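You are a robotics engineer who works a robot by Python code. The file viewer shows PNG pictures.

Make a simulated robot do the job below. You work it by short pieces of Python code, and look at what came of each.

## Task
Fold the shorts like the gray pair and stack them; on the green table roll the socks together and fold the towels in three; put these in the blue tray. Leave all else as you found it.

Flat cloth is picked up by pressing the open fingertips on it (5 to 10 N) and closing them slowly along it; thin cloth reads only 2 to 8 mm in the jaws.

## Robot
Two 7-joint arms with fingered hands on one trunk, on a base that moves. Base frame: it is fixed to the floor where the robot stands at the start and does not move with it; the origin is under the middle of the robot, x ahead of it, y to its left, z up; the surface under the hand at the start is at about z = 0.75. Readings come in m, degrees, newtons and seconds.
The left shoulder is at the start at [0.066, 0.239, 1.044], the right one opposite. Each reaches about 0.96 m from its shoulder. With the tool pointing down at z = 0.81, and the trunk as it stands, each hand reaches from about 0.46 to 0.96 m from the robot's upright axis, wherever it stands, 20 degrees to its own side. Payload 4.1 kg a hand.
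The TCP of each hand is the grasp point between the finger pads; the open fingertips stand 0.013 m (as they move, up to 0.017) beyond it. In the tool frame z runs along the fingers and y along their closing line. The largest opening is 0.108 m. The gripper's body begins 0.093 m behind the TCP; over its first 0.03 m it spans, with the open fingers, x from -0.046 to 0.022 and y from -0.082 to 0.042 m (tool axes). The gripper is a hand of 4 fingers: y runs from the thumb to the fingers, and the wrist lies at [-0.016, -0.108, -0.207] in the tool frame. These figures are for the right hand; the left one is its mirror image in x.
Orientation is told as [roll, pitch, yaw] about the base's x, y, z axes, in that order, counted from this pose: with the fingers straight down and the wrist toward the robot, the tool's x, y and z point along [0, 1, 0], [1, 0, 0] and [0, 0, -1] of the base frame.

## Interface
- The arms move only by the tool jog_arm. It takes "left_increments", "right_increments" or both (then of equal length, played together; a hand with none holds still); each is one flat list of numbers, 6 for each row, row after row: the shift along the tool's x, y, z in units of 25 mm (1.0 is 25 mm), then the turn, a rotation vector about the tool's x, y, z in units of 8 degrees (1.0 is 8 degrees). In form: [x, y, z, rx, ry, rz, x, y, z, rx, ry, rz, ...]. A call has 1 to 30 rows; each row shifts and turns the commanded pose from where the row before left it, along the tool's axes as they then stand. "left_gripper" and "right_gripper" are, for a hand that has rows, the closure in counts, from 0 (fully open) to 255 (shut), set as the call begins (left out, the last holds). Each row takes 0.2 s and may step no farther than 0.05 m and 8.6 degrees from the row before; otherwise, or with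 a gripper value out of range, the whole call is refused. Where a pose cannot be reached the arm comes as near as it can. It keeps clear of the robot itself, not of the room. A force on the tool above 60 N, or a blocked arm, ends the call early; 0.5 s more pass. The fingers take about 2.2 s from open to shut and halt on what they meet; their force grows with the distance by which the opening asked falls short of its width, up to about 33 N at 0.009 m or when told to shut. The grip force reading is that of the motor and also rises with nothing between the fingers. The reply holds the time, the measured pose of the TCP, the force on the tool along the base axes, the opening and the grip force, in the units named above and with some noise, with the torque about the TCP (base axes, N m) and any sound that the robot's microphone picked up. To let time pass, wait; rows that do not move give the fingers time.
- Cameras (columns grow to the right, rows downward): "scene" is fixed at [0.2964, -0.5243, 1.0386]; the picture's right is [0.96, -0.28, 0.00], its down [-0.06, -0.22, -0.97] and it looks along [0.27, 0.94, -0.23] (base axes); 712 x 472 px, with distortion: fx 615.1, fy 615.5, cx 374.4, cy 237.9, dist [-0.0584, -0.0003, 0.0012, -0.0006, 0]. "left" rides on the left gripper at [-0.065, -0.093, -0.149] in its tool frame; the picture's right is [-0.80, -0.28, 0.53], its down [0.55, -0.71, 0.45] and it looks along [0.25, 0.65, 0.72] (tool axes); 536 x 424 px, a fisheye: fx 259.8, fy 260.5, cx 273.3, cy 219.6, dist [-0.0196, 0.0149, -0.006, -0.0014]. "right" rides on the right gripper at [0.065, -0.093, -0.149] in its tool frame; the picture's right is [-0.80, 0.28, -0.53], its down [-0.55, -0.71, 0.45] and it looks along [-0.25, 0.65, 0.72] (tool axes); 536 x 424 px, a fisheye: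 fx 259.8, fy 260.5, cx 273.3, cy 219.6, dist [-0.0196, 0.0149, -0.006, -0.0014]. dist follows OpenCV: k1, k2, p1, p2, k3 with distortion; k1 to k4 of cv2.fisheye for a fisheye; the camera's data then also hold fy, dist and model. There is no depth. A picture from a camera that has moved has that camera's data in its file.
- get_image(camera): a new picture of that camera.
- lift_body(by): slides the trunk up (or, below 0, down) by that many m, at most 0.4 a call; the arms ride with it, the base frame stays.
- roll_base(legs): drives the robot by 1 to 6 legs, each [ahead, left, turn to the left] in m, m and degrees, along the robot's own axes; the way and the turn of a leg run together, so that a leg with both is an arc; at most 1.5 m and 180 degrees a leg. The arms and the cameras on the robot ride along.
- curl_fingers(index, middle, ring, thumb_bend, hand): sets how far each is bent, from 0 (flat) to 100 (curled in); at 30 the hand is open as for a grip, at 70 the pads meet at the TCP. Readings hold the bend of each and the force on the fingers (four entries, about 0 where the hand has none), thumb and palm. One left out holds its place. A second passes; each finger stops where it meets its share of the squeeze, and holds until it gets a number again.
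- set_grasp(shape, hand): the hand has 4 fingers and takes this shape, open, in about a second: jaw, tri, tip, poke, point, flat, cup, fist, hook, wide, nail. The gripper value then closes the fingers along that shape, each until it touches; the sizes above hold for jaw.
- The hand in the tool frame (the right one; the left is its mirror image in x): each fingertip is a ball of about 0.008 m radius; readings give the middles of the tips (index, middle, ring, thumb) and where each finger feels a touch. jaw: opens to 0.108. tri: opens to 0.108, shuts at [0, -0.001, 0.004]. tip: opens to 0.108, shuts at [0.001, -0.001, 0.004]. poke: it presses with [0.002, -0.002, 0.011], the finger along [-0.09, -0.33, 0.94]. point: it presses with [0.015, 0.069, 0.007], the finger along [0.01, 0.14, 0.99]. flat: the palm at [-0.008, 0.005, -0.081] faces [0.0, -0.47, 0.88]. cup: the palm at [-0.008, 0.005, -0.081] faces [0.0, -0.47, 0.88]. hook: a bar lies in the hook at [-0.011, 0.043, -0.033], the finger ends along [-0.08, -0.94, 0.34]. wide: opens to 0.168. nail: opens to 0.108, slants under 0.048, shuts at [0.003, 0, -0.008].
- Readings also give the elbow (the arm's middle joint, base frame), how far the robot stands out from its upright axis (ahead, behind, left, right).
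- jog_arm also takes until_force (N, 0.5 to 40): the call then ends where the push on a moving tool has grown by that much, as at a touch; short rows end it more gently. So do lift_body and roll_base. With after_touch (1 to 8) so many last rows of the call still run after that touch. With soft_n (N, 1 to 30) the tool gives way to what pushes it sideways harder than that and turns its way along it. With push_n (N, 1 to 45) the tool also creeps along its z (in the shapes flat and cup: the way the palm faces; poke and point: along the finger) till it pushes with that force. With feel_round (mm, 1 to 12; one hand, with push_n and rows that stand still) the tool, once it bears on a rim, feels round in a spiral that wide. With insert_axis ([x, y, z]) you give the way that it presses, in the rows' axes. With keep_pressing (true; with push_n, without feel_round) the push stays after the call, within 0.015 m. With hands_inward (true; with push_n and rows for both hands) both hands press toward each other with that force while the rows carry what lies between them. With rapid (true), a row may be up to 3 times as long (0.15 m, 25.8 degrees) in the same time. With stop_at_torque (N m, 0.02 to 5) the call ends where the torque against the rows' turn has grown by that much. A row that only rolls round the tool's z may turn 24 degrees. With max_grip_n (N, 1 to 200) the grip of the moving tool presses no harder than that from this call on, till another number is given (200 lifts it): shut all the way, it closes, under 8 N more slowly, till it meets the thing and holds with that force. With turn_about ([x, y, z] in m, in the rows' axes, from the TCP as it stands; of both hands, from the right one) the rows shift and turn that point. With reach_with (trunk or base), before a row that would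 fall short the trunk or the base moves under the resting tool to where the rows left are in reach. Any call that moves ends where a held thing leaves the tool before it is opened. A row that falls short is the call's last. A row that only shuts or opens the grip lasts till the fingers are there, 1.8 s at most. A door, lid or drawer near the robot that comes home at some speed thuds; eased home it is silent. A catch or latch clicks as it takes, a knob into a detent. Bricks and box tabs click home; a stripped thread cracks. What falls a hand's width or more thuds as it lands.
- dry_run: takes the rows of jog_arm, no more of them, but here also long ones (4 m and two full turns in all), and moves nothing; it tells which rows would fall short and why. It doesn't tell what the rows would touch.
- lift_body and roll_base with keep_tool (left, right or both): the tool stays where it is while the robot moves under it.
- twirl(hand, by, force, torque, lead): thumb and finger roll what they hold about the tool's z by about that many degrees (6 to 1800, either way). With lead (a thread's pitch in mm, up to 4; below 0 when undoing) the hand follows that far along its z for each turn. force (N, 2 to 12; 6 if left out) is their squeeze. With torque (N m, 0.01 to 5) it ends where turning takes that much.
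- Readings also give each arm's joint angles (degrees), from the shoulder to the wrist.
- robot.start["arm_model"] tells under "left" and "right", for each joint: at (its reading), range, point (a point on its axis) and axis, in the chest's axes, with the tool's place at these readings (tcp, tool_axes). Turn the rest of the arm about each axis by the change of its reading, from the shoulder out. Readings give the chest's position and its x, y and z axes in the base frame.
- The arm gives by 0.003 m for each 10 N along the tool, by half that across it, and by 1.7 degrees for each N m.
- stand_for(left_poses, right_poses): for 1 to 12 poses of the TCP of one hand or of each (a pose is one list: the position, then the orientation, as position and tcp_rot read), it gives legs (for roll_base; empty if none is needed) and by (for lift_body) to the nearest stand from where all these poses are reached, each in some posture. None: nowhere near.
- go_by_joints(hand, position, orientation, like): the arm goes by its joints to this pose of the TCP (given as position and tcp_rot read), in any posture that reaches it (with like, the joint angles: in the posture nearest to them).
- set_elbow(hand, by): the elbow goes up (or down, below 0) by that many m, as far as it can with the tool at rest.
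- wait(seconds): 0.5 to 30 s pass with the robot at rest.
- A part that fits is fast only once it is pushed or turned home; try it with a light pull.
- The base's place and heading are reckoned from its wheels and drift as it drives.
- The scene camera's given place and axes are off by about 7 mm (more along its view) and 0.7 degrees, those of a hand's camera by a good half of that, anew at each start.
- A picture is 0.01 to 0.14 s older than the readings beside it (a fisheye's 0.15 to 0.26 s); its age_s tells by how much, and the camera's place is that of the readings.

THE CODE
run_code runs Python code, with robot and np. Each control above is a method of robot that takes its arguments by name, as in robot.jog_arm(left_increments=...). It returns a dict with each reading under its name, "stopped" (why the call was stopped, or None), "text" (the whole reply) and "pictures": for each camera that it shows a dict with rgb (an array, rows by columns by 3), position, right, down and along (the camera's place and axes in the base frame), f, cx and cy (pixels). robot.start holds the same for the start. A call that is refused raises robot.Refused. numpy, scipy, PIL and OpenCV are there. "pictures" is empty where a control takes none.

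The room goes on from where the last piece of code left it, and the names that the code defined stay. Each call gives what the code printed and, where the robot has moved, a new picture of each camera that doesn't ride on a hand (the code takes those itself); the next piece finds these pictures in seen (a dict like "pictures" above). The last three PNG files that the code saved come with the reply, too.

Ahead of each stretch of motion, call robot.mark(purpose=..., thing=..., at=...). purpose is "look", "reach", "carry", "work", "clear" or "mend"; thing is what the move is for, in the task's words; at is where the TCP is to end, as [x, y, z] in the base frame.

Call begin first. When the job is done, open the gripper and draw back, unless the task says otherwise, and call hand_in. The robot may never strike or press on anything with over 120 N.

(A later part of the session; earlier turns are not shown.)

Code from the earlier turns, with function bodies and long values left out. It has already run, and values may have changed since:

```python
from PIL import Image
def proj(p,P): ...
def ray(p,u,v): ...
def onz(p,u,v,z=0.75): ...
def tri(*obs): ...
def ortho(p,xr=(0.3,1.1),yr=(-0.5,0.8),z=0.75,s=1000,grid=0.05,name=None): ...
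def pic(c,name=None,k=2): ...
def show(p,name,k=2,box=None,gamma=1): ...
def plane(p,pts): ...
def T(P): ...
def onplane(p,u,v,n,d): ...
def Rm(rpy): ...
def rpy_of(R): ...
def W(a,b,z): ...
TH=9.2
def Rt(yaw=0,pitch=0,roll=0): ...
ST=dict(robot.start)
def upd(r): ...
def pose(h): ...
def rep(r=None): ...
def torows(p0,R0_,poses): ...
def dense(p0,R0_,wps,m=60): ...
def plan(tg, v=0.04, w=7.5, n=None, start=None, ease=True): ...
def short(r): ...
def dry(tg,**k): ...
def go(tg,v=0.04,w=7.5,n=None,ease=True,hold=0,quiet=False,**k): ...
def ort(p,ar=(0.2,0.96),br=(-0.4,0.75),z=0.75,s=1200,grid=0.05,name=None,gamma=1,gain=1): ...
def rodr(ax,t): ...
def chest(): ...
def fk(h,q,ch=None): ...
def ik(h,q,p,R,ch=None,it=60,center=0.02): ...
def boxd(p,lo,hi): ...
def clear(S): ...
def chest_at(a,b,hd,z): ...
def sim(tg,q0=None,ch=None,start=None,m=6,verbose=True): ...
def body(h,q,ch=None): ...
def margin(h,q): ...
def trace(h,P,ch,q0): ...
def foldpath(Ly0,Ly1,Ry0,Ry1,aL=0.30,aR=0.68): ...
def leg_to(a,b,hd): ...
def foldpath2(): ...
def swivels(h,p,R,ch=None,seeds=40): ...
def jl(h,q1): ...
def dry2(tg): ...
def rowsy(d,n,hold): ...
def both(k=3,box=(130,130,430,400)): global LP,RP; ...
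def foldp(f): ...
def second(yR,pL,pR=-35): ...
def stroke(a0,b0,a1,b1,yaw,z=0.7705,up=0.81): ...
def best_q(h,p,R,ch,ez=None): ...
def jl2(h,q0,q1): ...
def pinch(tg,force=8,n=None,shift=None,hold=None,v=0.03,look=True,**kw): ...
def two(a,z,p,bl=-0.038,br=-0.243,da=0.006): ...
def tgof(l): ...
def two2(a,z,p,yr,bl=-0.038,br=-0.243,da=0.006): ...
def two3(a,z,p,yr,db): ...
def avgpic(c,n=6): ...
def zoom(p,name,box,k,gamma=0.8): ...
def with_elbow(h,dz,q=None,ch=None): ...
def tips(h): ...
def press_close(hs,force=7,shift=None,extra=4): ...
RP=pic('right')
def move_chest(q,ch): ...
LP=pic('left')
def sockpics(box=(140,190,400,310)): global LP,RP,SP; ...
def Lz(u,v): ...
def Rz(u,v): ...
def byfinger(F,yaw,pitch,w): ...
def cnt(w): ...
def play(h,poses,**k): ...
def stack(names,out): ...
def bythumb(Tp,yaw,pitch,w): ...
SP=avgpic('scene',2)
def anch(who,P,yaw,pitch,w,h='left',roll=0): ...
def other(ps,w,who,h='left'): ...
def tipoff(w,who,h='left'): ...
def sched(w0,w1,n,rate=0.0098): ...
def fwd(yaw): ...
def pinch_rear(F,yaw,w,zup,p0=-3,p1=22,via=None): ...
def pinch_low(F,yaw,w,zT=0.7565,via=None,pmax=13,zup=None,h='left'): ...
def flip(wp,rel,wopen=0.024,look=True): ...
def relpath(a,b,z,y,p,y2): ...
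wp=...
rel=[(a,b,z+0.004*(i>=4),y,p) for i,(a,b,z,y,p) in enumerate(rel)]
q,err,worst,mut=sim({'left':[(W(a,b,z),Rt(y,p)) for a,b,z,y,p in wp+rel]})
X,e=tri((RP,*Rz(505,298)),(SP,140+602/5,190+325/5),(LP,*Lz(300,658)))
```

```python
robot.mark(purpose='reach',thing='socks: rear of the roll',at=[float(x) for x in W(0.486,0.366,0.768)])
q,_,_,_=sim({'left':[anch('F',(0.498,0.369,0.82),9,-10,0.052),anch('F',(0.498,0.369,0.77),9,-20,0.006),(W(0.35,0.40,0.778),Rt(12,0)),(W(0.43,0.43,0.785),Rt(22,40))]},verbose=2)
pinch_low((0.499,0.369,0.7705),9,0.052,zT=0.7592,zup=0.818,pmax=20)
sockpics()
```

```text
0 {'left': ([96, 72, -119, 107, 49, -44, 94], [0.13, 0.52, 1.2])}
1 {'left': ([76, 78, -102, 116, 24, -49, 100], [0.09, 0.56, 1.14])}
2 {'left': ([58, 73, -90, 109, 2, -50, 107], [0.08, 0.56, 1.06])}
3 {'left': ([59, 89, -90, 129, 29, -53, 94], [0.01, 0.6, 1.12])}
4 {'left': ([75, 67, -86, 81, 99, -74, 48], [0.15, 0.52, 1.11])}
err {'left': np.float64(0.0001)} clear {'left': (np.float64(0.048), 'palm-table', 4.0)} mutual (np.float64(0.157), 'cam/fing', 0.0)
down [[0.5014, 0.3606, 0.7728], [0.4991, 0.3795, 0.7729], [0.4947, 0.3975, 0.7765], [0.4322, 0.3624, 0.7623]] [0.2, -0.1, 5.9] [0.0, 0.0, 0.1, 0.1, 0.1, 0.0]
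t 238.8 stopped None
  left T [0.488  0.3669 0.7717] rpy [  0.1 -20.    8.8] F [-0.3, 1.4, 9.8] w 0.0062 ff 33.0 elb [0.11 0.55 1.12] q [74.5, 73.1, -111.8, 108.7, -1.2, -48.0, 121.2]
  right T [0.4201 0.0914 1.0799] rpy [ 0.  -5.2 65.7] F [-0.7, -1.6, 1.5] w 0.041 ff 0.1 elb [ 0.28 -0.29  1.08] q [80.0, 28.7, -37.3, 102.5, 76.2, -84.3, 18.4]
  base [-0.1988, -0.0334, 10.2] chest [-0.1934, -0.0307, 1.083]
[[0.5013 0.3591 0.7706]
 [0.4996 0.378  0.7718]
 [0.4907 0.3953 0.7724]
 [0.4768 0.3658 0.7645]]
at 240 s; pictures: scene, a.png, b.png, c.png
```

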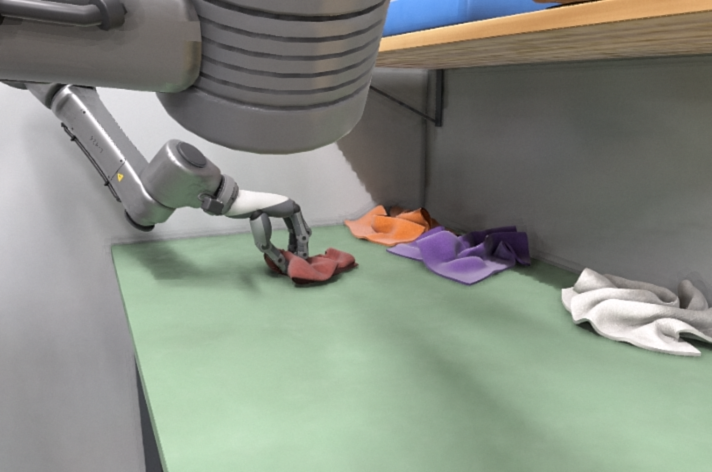

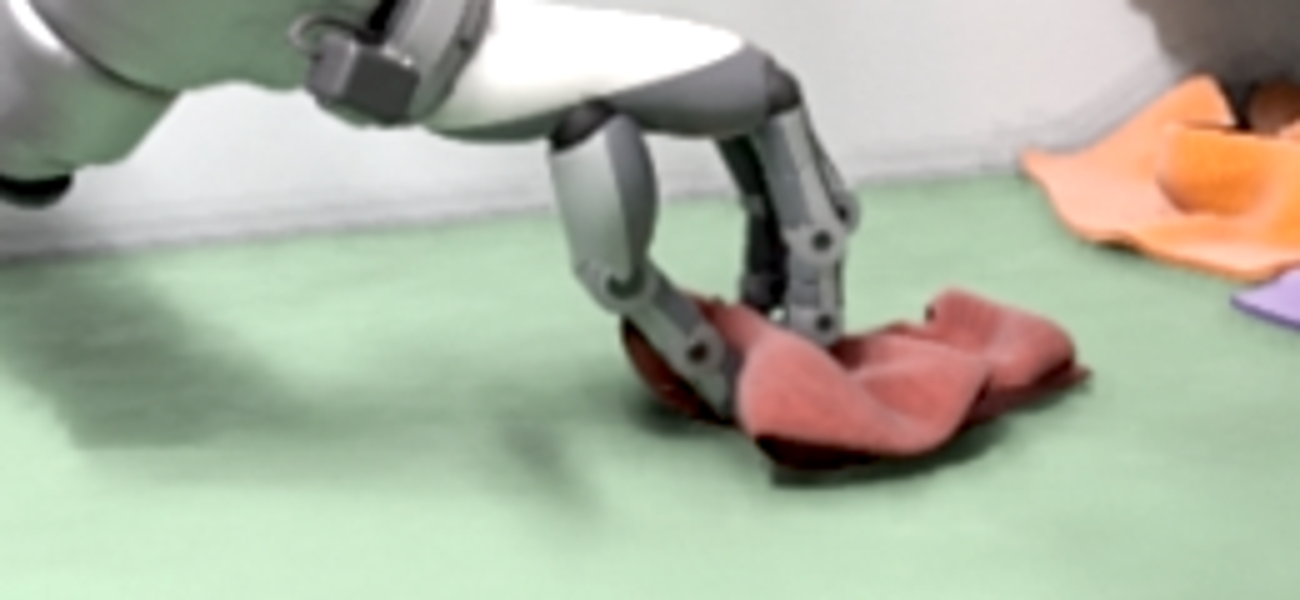

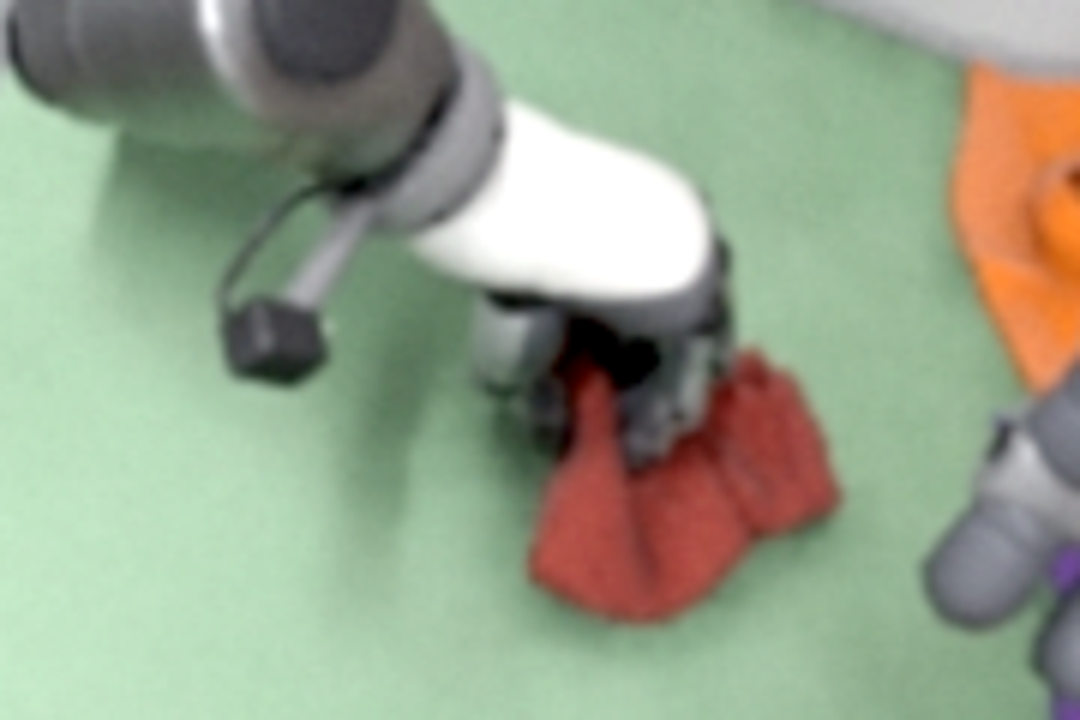

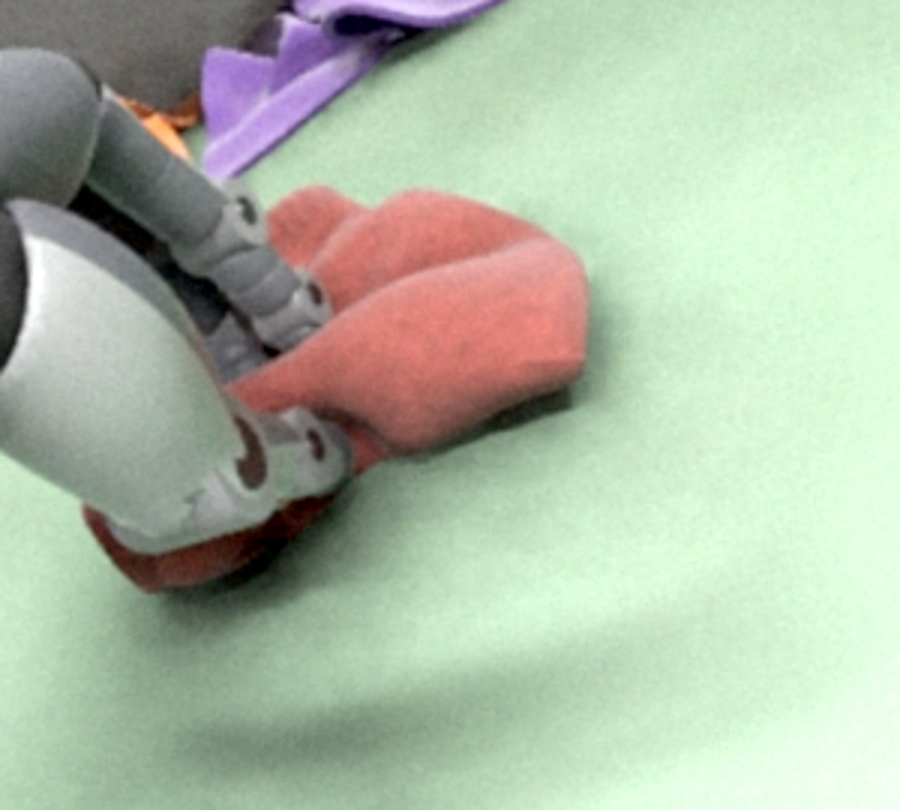

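```python
robot.mark(purpose='work',thing='socks: draw the roll clear of the shelf, then the last half turn',at=[float(x) for x in W(0.355,0.395,0.778)])
tg={'left':[(W(0.474,0.368,0.779),Rt(9,-16)),(W(0.355,0.395,0.779),Rt(8,-3))]}
q,_,_,_=sim(tg);print(np.round(q['left']))
go(tg,v=0.025)
sockpics()
ort(RP,(0.28,0.56),(0.28,0.53),z=0.765,s=2600,grid=0.02,name='b.png')
```

```text
err {'left': np.float64(0.0)} clear {'left': (np.float64(0.056), 'elbow-lwall', 2.0)} mutual (np.float64(0.228), 'wrist/fing', 1.0)
[ 62.  89. -95. 128.  22. -48.  95.]
t 241.8 stopped None
  left T [0.3545 0.3942 0.7776] rpy [-0.2 -2.9  8.3] F [0.3, 0.6, 3.9] w 0.0004 ff 33.5 elb [0.03 0.59 1.17] q [83.4, 88.0, -122.1, 127.3, 15.3, -43.8, 107.4]
  right T [0.4204 0.0915 1.0797] rpy [ 0.  -5.2 65.7] F [-0.5, -1.5, 1.8] w 0.041 ff 0.1 elb [ 0.28 -0.29  1.08] q [80.0, 28.8, -37.3, 102.4, 76.2, -84.3, 18.4]
  base [-0.1988, -0.0334, 10.2] chest [-0.1933, -0.0303, 1.083]
at 242 s; pictures: scene, a.png, c.png, b.png
```

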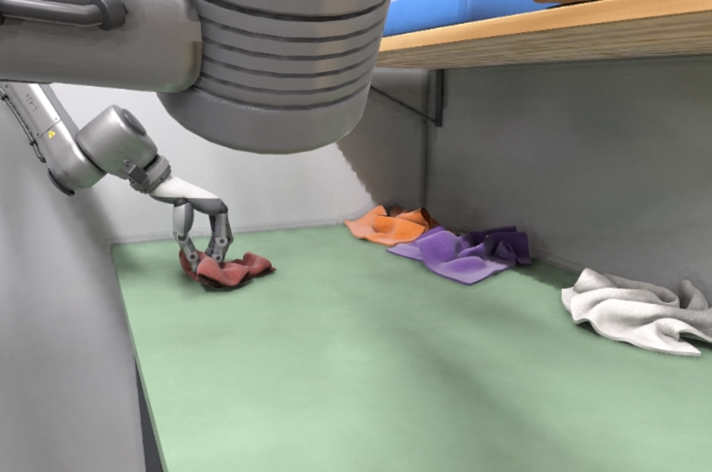

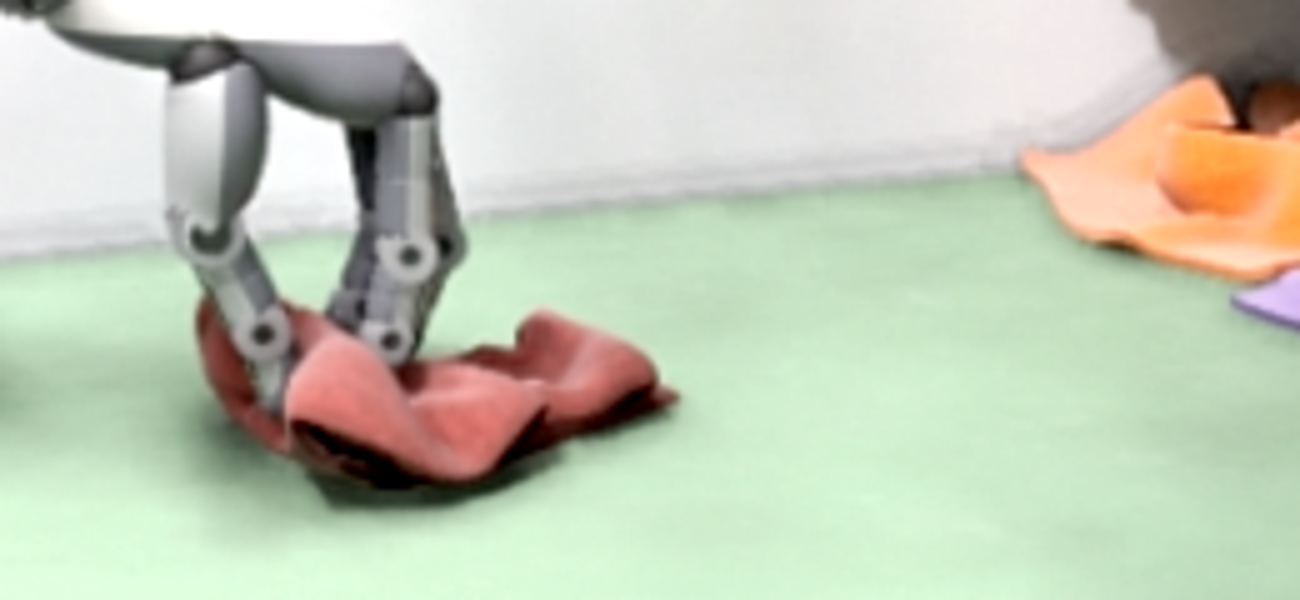

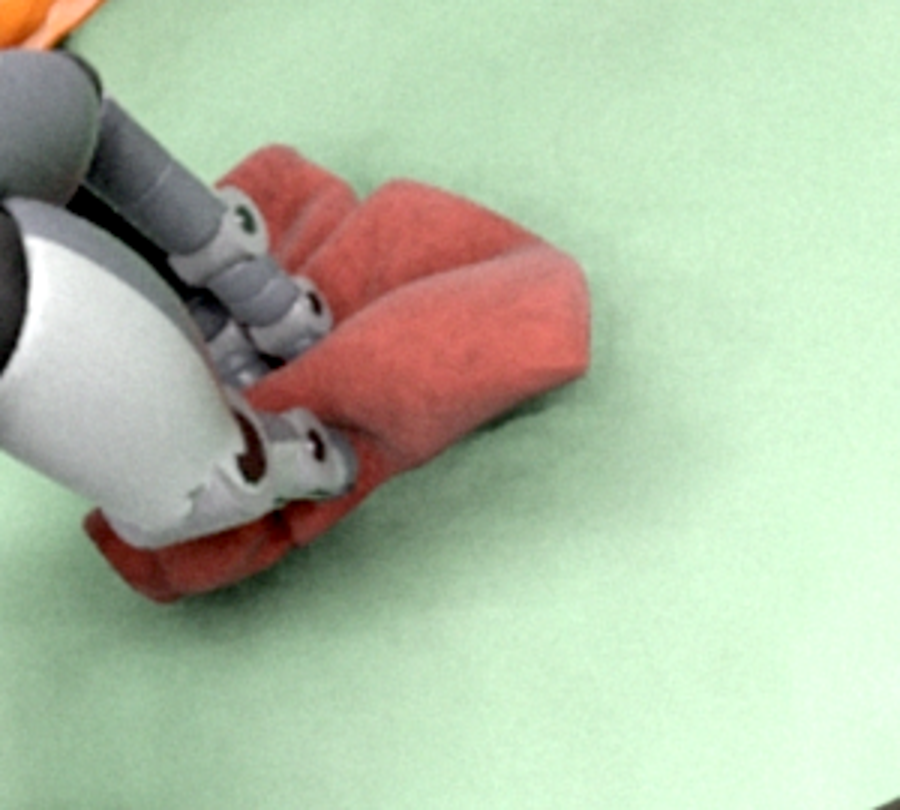

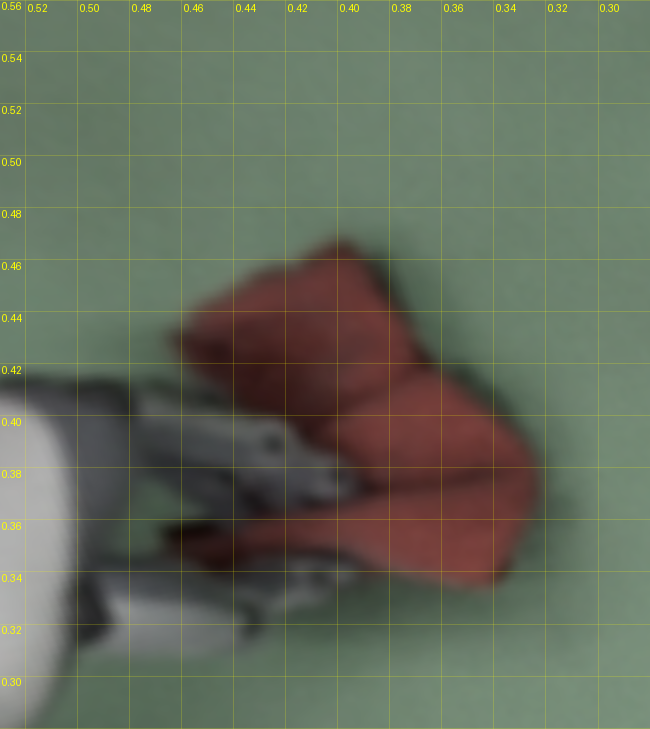

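```python
robot.mark(purpose='work',thing='socks: last half turn over the cuffs',at=[float(x) for x in W(0.428,0.427,0.783)])
wp=[(0.360,0.397,0.797,11,5),(0.377,0.404,0.812,17,17),(0.401,0.415,0.813,24,29),(0.420,0.423,0.800,30,38),(0.427,0.426,0.783,32,42)]
rel=relpath(0.427,0.426,0.783,32,42,22)
rel=[(a,b,z+0.006*(i>=4),y,p) for i,(a,b,z,y,p) in enumerate(rel)]
q,err,worst,mut=sim({'left':[(W(a,b,z),Rt(y,p)) for a,b,z,y,p in wp+rel]})
if err['left']<0.003 and worst['left'][0]>0.015:
    flip(wp,rel)
    sockpics()
    stack(['d.png','a.png'],'a.png')
```

```text
err {'left': np.float64(0.0)} clear {'left': (np.float64(0.043), 'palm-table', 5.0)} mutual (np.float64(0.2), 'cam/fing', 12.0)
err {'left': np.float64(0.0)} clear {'left': (np.float64(0.043), 'palm-table', 5.0)} mutual (np.float64(0.2), 'cam/fing', 12.0)
[[0.4313 0.4189 0.7746]
 [0.4241 0.4344 0.774 ]
 [0.4148 0.4514 0.7786]
 [0.4135 0.4189 0.7882]] [-1.6, 1.0, 0.9] None
t 246.8 stopped None
  left T [0.4201 0.422  0.8401] rpy [-0.2 -0.5 22.3] F [-0.3, -0.3, 0.5] w 0.0257 ff 0.0 elb [0.06 0.56 1.21] q [97.2, 83.7, -123.0, 120.5, 41.4, -49.6, 102.6]
  right T [0.4203 0.0918 1.0798] rpy [ 0.  -5.2 65.7] F [-0.6, -0.9, 0.6] w 0.041 ff 0.1 elb [ 0.28 -0.29  1.08] q [80.0, 28.8, -37.2, 102.5, 76.2, -84.4, 18.5]
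  base [-0.1987, -0.0334, 10.2] chest [-0.1931, -0.0299, 1.0828]
at 247 s; pictures: scene, b.png, c.png, a.png
```

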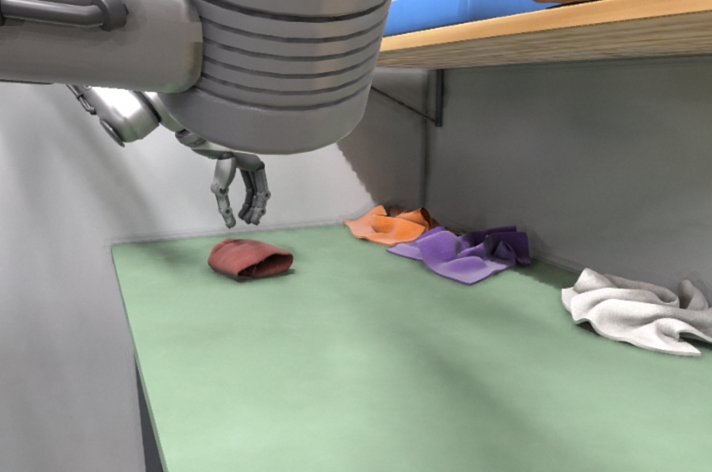

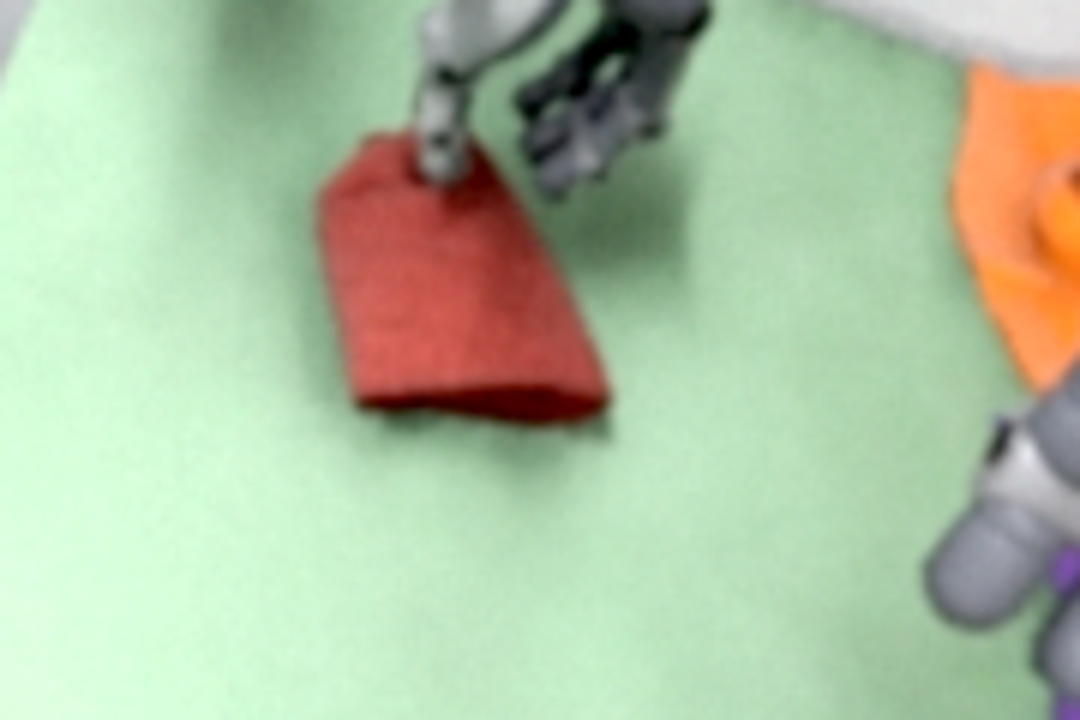

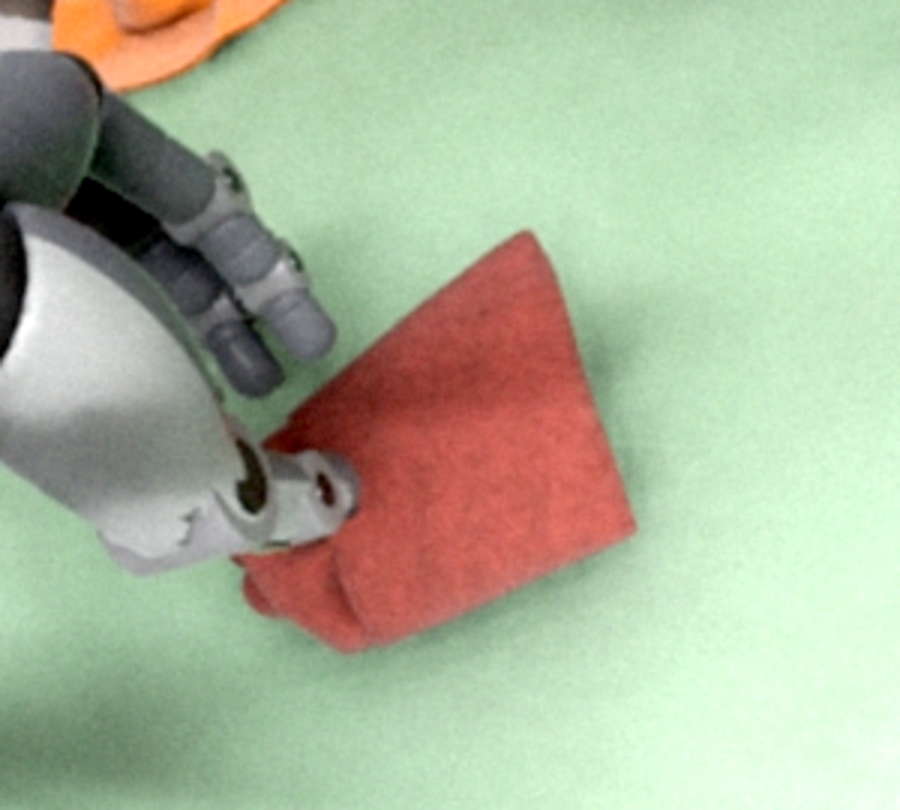

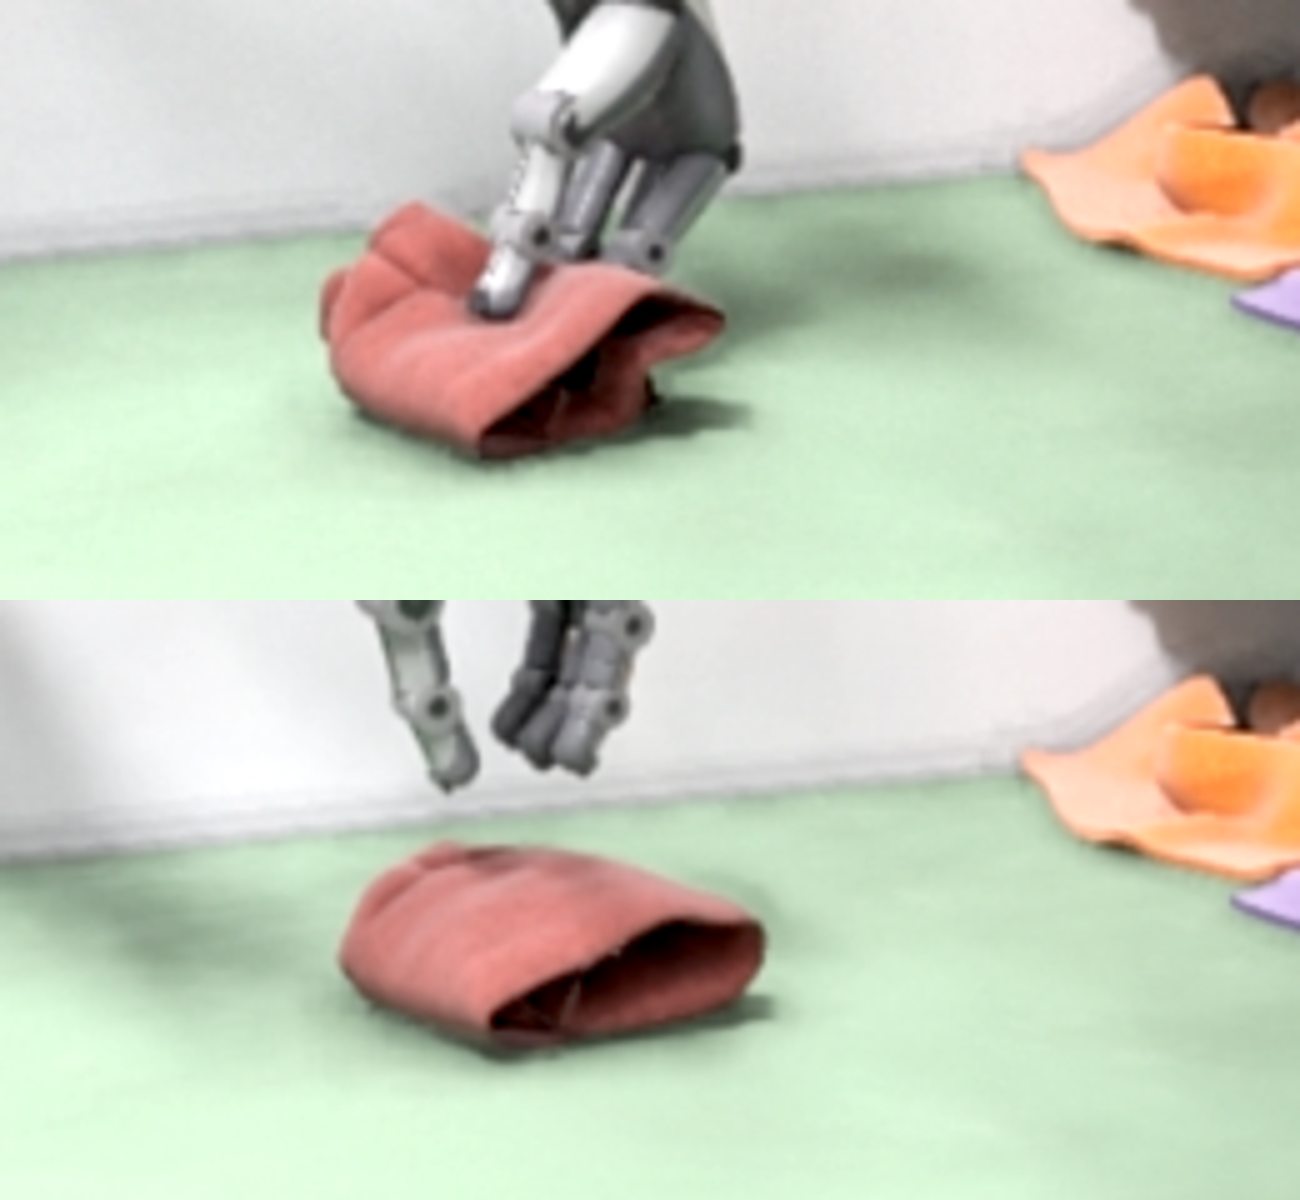

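```python
SP=avgpic('scene',6);LP=avgpic('left',4);RP=avgpic('right',4)
zoom(SP,'a.png',(330,190,712,370),4,0.8)
Image.fromarray(LP['rgb']).resize((1072,848),Image.BICUBIC).save('b.png')
Image.fromarray(RP['rgb']).resize((1072,848),Image.BICUBIC).save('c.png')
```

```text
at 247 s; pictures: a.png, b.png, c.png
```

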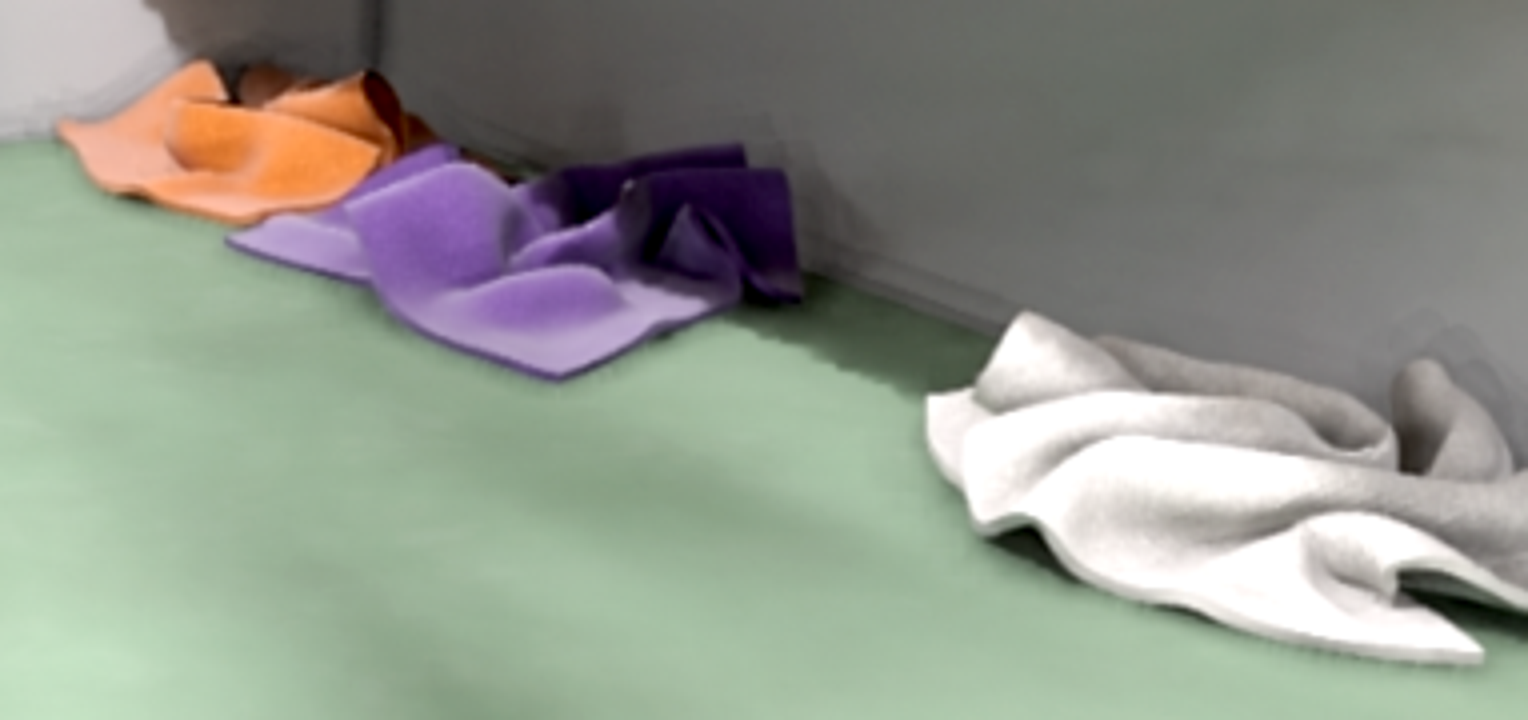

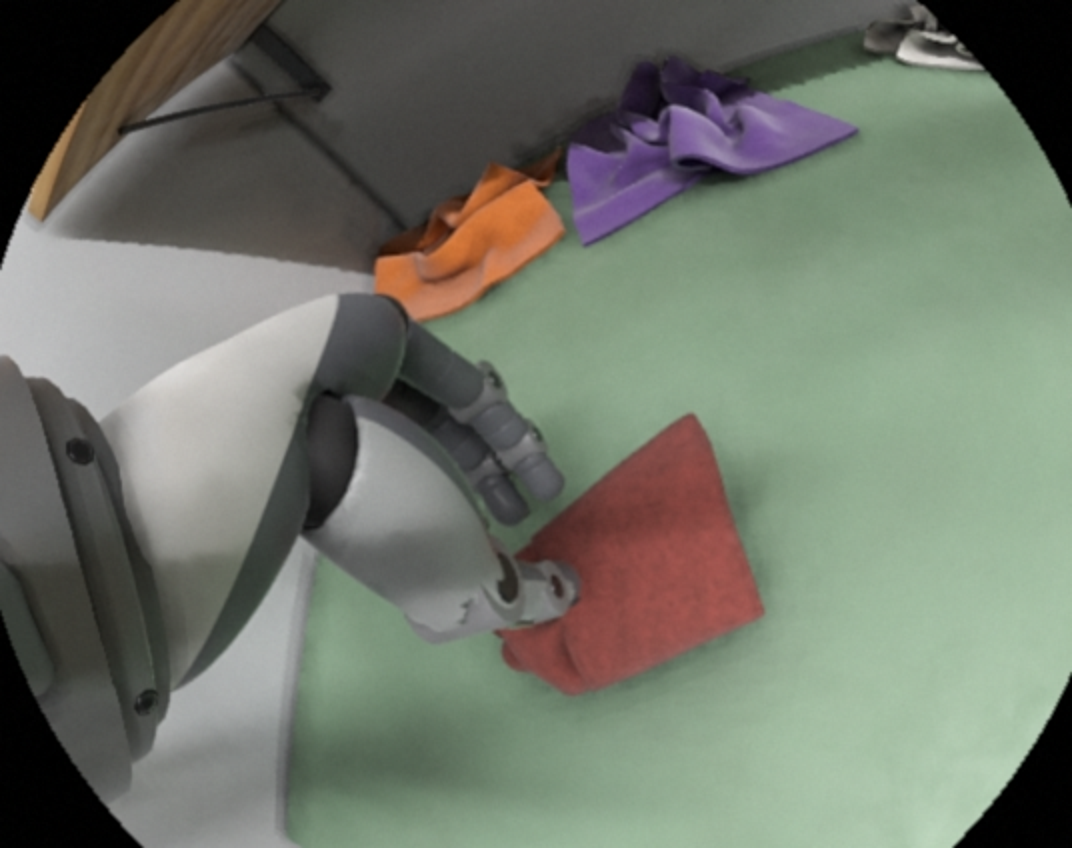

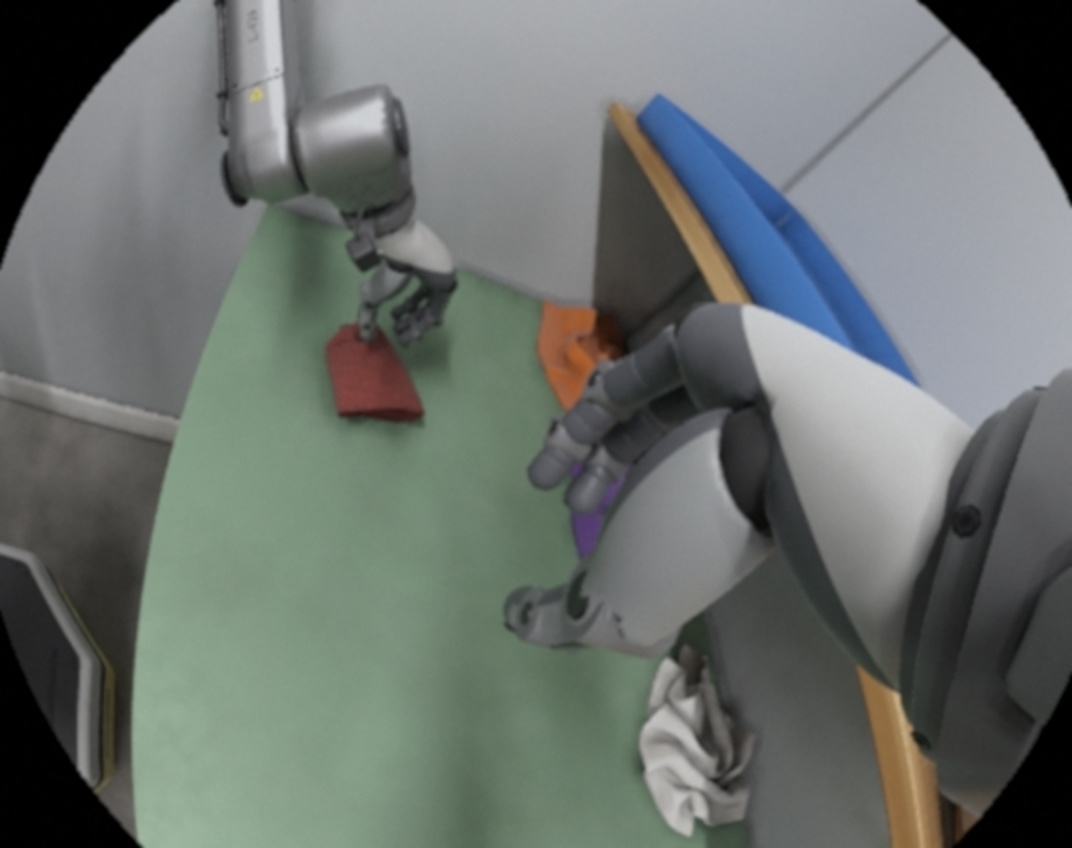

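```python
def Sz(u,v):return (330+u/4,190+v/4)
for nm,s,l in [('purple L',(228,241),(584,245)),('purple R',(560,378),(858,131)),('orange R',(232,221),(566,233))]:
    X,e=tri((SP,*Sz(*s)),(LP,l[0]/2,l[1]/2));print(nm,np.round(T(X),3),e,np.round(T(onz(SP,*Sz(*s),0.752)),3),np.round(T(onz(LP,l[0]/2,l[1]/2,0.752)),3))
ort(LP,(0.62,0.95),(0.15,0.74),z=0.753,s=1900,grid=0.05,name='a.png',gamma=0.8)
print([k for k in ST if not k.startswith('left') and not k.startswith('right')])
print({k:ST[k] for k in ST if 'stand' in k or 'out' in k})
q0={h:np.array(ST[h+'_joint angles']) for h in ['left','right']}
for (a,b,hd) in [(-0.05,0.0,1),(0.0,0.0,1),(-0.06,0.0,12),(-0.1,0.0,15),(-0.02,0.0,12)]:
    ch=chest_at(a+0.006,b,hd,1.083)
    for yl,yr in [(0,20),(-45,45)]:
        out=[]
        for h,p,y in [('left',(0.735,0.43,0.765),yl),('right',(0.755,0.235,0.765),yr)]:
            q,e=ik(h,q0[h],W(*p),Rt(y,0),ch,it=200);out.append((np.round(q).astype(int).tolist(),round(e,3),clear(body(h,q,ch)),np.round(T(fk(h,q,ch)[2][3]),2).tolist()))
        print((a,b,hd),(yl,yr),out)
```

```text
purple L [0.719 0.461 0.745] [array([-0.2,  0.3]), array([-0.1, -0.3])] [0.708 0.438 0.752] [0.708 0.457 0.752]
purple R [0.737 0.204 0.748] [array([ 0. , -0.1]), array([0. , 0.1])] [0.729 0.192 0.752] [0.731 0.206 0.752]
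orange R [0.729 0.473 0.754] [array([ 0.6, -1.1]), array([0.6, 1.4])] [0.727 0.472 0.752] [0.737 0.475 0.752]
['stopped', 'text', 't', 'trunk travel left (down, up)', 'robot x, y, heading', 'stands out', 'chest position', 'chest axes', 'pictures', 'arm_model', 'cut short']
{'stands out': [0.68, 0.29, 0.64, 0.37], "left joints allow a turn about the tool's z of": [40.0, -130.0], "right joints allow a turn about the tool's z of": [180.0, -170.0], 'right hand out of reach, approached as far as the arm can': 'row 1'}
(-0.05, 0.0, 1) (0, 20) [([91, 59, -129, 78, 71, -14, 64], np.float64(0.0), (np.float64(0.038), 'fore-shelf'), [0.34, 0.47, 1.16]), ([89, -15, -105, 16, 93, -41, 40], np.float64(0.026), (np.float64(0.054), 'palm-table'), [0.35, -0.01, 1.02])]
(-0.05, 0.0, 1) (-45, 45) [([81, 51, -138, 39, 18, 49, 88], np.float64(0.0), (np.float64(0.041), 'fore-shelf'), [0.36, 0.45, 1.09]), ([86, -11, -82, 19, 92, -40, 1], np.float64(0.036), (np.float64(0.051), 'palm-table'), [0.37, -0.03, 1.03])]
(0.0, 0.0, 1) (0, 20) [([88, 67, -125, 90, 51, -18, 77], np.float64(0.0), (np.float64(0.036), 'fore-shelf'), [0.35, 0.51, 1.16]), ([77, -9, -64, 39, 38, -58, 50], np.float64(0.0), (np.float64(0.064), 'palm-table'), [0.42, -0.06, 0.98])]
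(0.0, 0.0, 1) (-45, 45) [([88, 60, -141, 62, 20, 37, 80], np.float64(0.0), (np.float64(0.022), 'fore-shelf'), [0.38, 0.48, 1.15]), ([77, -6, -60, 39, 55, -51, 15], np.float64(0.0), (np.float64(0.064), 'palm-table'), [0.43, -0.08, 0.99])]
(-0.06, 0.0, 12) (0, 20) [([90, 39, -121, 60, 101, -20, 33], np.float64(0.0), (np.float64(0.05), 'fore-shelf'), [0.32, 0.43, 1.13]), ([74, 3, -59, 38, 38, -58, 46], np.float64(0.0), (np.float64(0.064), 'palm-table'), [0.41, -0.05, 0.98])]
(-0.06, 0.0, 12) (-45, 45) [([77, 29, -136, 11, 14, 60, 96], np.float64(0.026), (np.float64(0.064), 'wrist-shelf'), [0.32, 0.41, 1.02]), ([75, 5, -54, 36, 56, -51, 10], np.float64(0.0), (np.float64(0.064), 'palm-table'), [0.42, -0.06, 0.99])]
(-0.1, 0.0, 15) (0, 20) [([78, 23, -79, 28, 88, -41, 6], np.float64(0.01), (np.float64(0.06), 'palm-table'), [0.29, 0.37, 1.03]), ([85, 2, -100, 20, 86, -42, 41], np.float64(0.003), (np.float64(0.06), 'fore-shelf'), [0.37, -0.0, 1.03])]
(-0.1, 0.0, 15) (-45, 45) [([80, 25, -142, 14, 21, 54, 96], np.float64(0.062), (np.float64(0.062), 'wrist-shelf'), [0.27, 0.4, 1.02]), ([83, 4, -79, 18, 92, -42, -2], np.float64(0.016), (np.float64(0.058), 'palm-table'), [0.38, -0.01, 1.03])]
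(-0.02, 0.0, 12) (0, 20) [([93, 45, -128, 75, 77, -15, 59], np.float64(0.0), (np.float64(0.04), 'fore-shelf'), [0.34, 0.46, 1.15]), ([69, 8, -59, 56, 33, -66, 54], np.float64(0.0), (np.float64(0.064), 'palm-table'), [0.46, -0.09, 0.96])]
(-0.02, 0.0, 12) (-45, 45) [([82, 37, -137, 29, 15, 53, 92], np.float64(0.0), (np.float64(0.049), 'fore-shelf'), [0.35, 0.44, 1.06]), ([68, 11, -55, 56, 48, -57, 23], np.float64(0.0), (np.float64(0.064), 'palm-table'), [0.46, -0.11, 0.96])]
at 247 s; pictures: a.png
```

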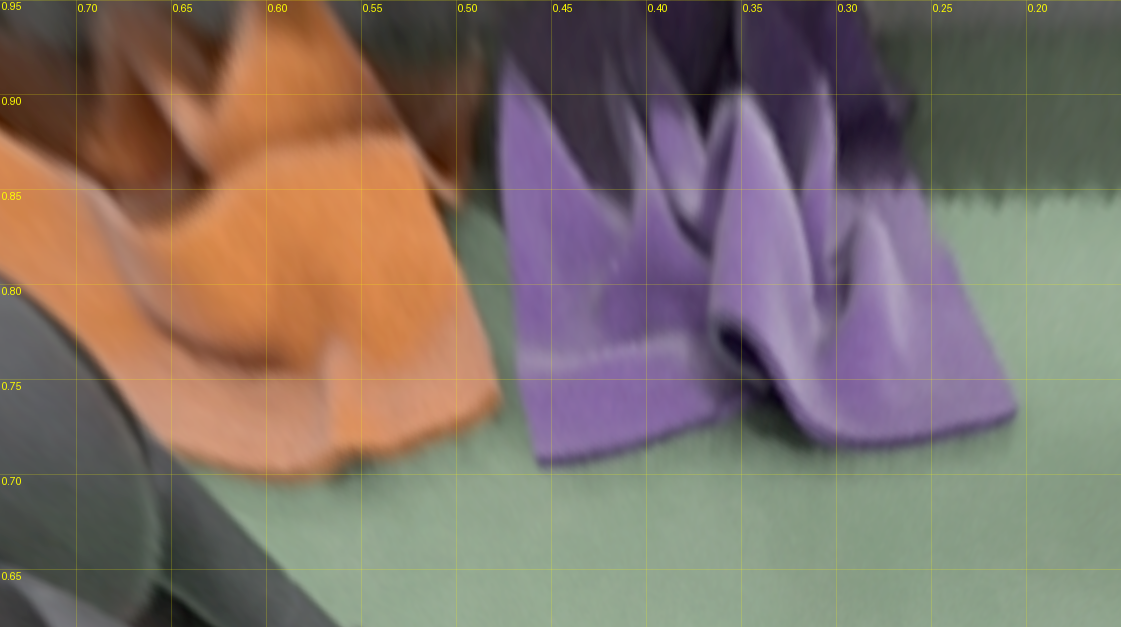

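```python
def ride(p,R,b0,b1):
    # pose after a base move from b0 to b1 (table frame a,b,hd)
    c0,C0=chest_at(*b0,0);c1,C1=chest_at(*b1,0);M=C1@C0.T
    return c1+M@(p-c0),M@R
def basenow():
    x,y,h=ST['robot x, y, heading'];t=T(np.array([x,y,0.]));return (t[0],t[1],h-TH)
B0=basenow();B1=(-0.03,0.0,12.)
aft={'left':(W(0.60,0.435,0.835),Rt(5,-8)),'right':(W(0.61,0.215,0.835),Rt(17,-8))}
pre={h:ride(*aft[h],B1,B0) for h in aft}
print(B0,{h:np.round(T(pre[h][0]),3) for h in pre})
tg={h:[pre[h]] for h in pre}
q,err,worst,mut=sim(tg,verbose=2)
ch=chest_at(B1[0]+0.006,B1[1],B1[2],1.083)
tg2={'left':[aft['left'],(W(0.735,0.435,0.80),Rt(8,0)),(W(0.735,0.435,0.765),Rt(8,0))],'right':[aft['right'],(W(0.755,0.235,0.80),Rt(15,0)),(W(0.755,0.235,0.765),Rt(15,0))]}
q2,err,worst,mut=sim(tg2,q0=q,ch=ch,verbose=2)
```

```text
(np.float64(-0.20148400753890996), np.float64(-0.001201959259070214), 1.0) {'left': array([0.5  , 0.306, 0.835]), 'right': array([0.468, 0.088, 0.835])}
0 {'left': ([94, 84, -119, 121, 42, -51, 101], [0.06, 0.56, 1.2]), 'right': ([81, 30, -38, 103, 77, -83, 19], [0.28, -0.3, 1.08])}
1 {'left': ([82, 73, -103, 111, 34, -38, 84], [0.12, 0.54, 1.15]), 'right': ([65, 20, -66, 100, 24, -90, 80], [0.25, -0.26, 0.95])}
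err {'left': np.float64(0.0001), 'right': np.float64(0.0)} clear {'left': (np.float64(0.091), 'elbow-lwall', 0.0), 'right': (np.float64(0.111), 'palm-shelf', 0.3)} mutual (np.float64(0.076), 'cam/cam', 1.0)
0 {'left': ([81, 73, -101, 111, 34, -39, 83], [0.18, 0.59, 1.15]), 'right': ([66, 21, -67, 101, 24, -90, 80], [0.47, -0.18, 0.95])}
1 {'left': ([75, 73, -94, 111, 36, -41, 79], [0.18, 0.59, 1.13]), 'right': ([68, 21, -70, 100, 26, -88, 83], [0.47, -0.18, 0.97])}
2 {'left': ([80, 50, -93, 74, 66, -40, 54], [0.3, 0.5, 1.1]), 'right': ([77, 11, -71, 57, 43, -66, 64], [0.46, -0.09, 1.01])}
3 {'left': ([74, 48, -89, 72, 62, -41, 53], [0.3, 0.5, 1.06]), 'right': ([75, 10, -73, 54, 42, -62, 65], [0.46, -0.09, 0.99])}
err {'left': np.float64(0.0), 'right': np.float64(0.0)} clear {'left': (np.float64(0.028), 'fore-shelf', 2.0), 'right': (np.float64(0.026), 'wrist-shelf', 1.7)} mutual (np.float64(0.044), 'cam/cam', 3.0)
at 247 s; pictures: none, as the robot has not moved
```

```python
robot.mark(purpose='reach',thing='purple towel: its two near corners',at=[float(x) for x in W(0.735,0.435,0.765)])
aft={'left':(W(0.60,0.435,0.835),Rt(3,-8)),'right':(W(0.61,0.215,0.835),Rt(16,-8))}
pre={h:ride(*aft[h],B1,B0) for h in aft}
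go({h:[pre[h]] for h in pre},v=0.04,left_gripper=cnt(0.03),right_gripper=cnt(0.03))
r=robot.roll_base(legs=[leg_to(*B1)]);rep(r)
LP=avgpic('left',3);RP=avgpic('right',3);SP=avgpic('scene',3)
ort(LP,(0.66,0.94),(0.16,0.54),z=0.753,s=2500,grid=0.02,name='a.png',gamma=0.8)
ort(RP,(0.66,0.94),(0.16,0.54),z=0.753,s=2500,grid=0.02,name='b.png',gamma=0.8)
```

```text
t 250.0 stopped None
  left T [0.4995 0.3054 0.8339] rpy [ 0.  -7.8 -8.1] F [-0.5, 0.4, 1.2] w 0.0316 ff 0.0 elb [0.13 0.52 1.19] q [92.4, 71.8, -118.3, 109.8, 28.4, -30.7, 93.4]
  right T [0.4689 0.0878 0.8348] rpy [-0.1 -8.1  5. ] F [-1.7, -0.3, -1.7] w 0.0316 ff 0.0 elb [ 0.24 -0.25  0.92] q [60.8, 16.9, -60.7, 99.9, 18.6, -93.5, 74.5]
  base [-0.1988, -0.0334, 10.2] chest [-0.1927, -0.03, 1.0831]
t 252.1 stopped None
  left T [0.6073 0.4281 0.8331] rpy [ 0.  -7.7  2.4] F [0.3, -0.2, 0.0] w 0.0316 ff 0.0 elb [0.2  0.57 1.19] q [92.4, 71.8, -118.3, 109.8, 28.5, -30.6, 93.4]
  right T [0.6167 0.2088 0.8342] rpy [-0.1 -8.  15.5] F [-0.2, -2.0, -0.8] w 0.0316 ff 0.0 elb [ 0.45 -0.17  0.92] q [60.8, 16.8, -60.7, 99.9, 18.7, -93.4, 74.5]
  base [-0.0252, -0.0039, 20.8] chest [-0.0202, -0.0007, 1.083]
at 252 s; pictures: scene, a.png, b.png
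```

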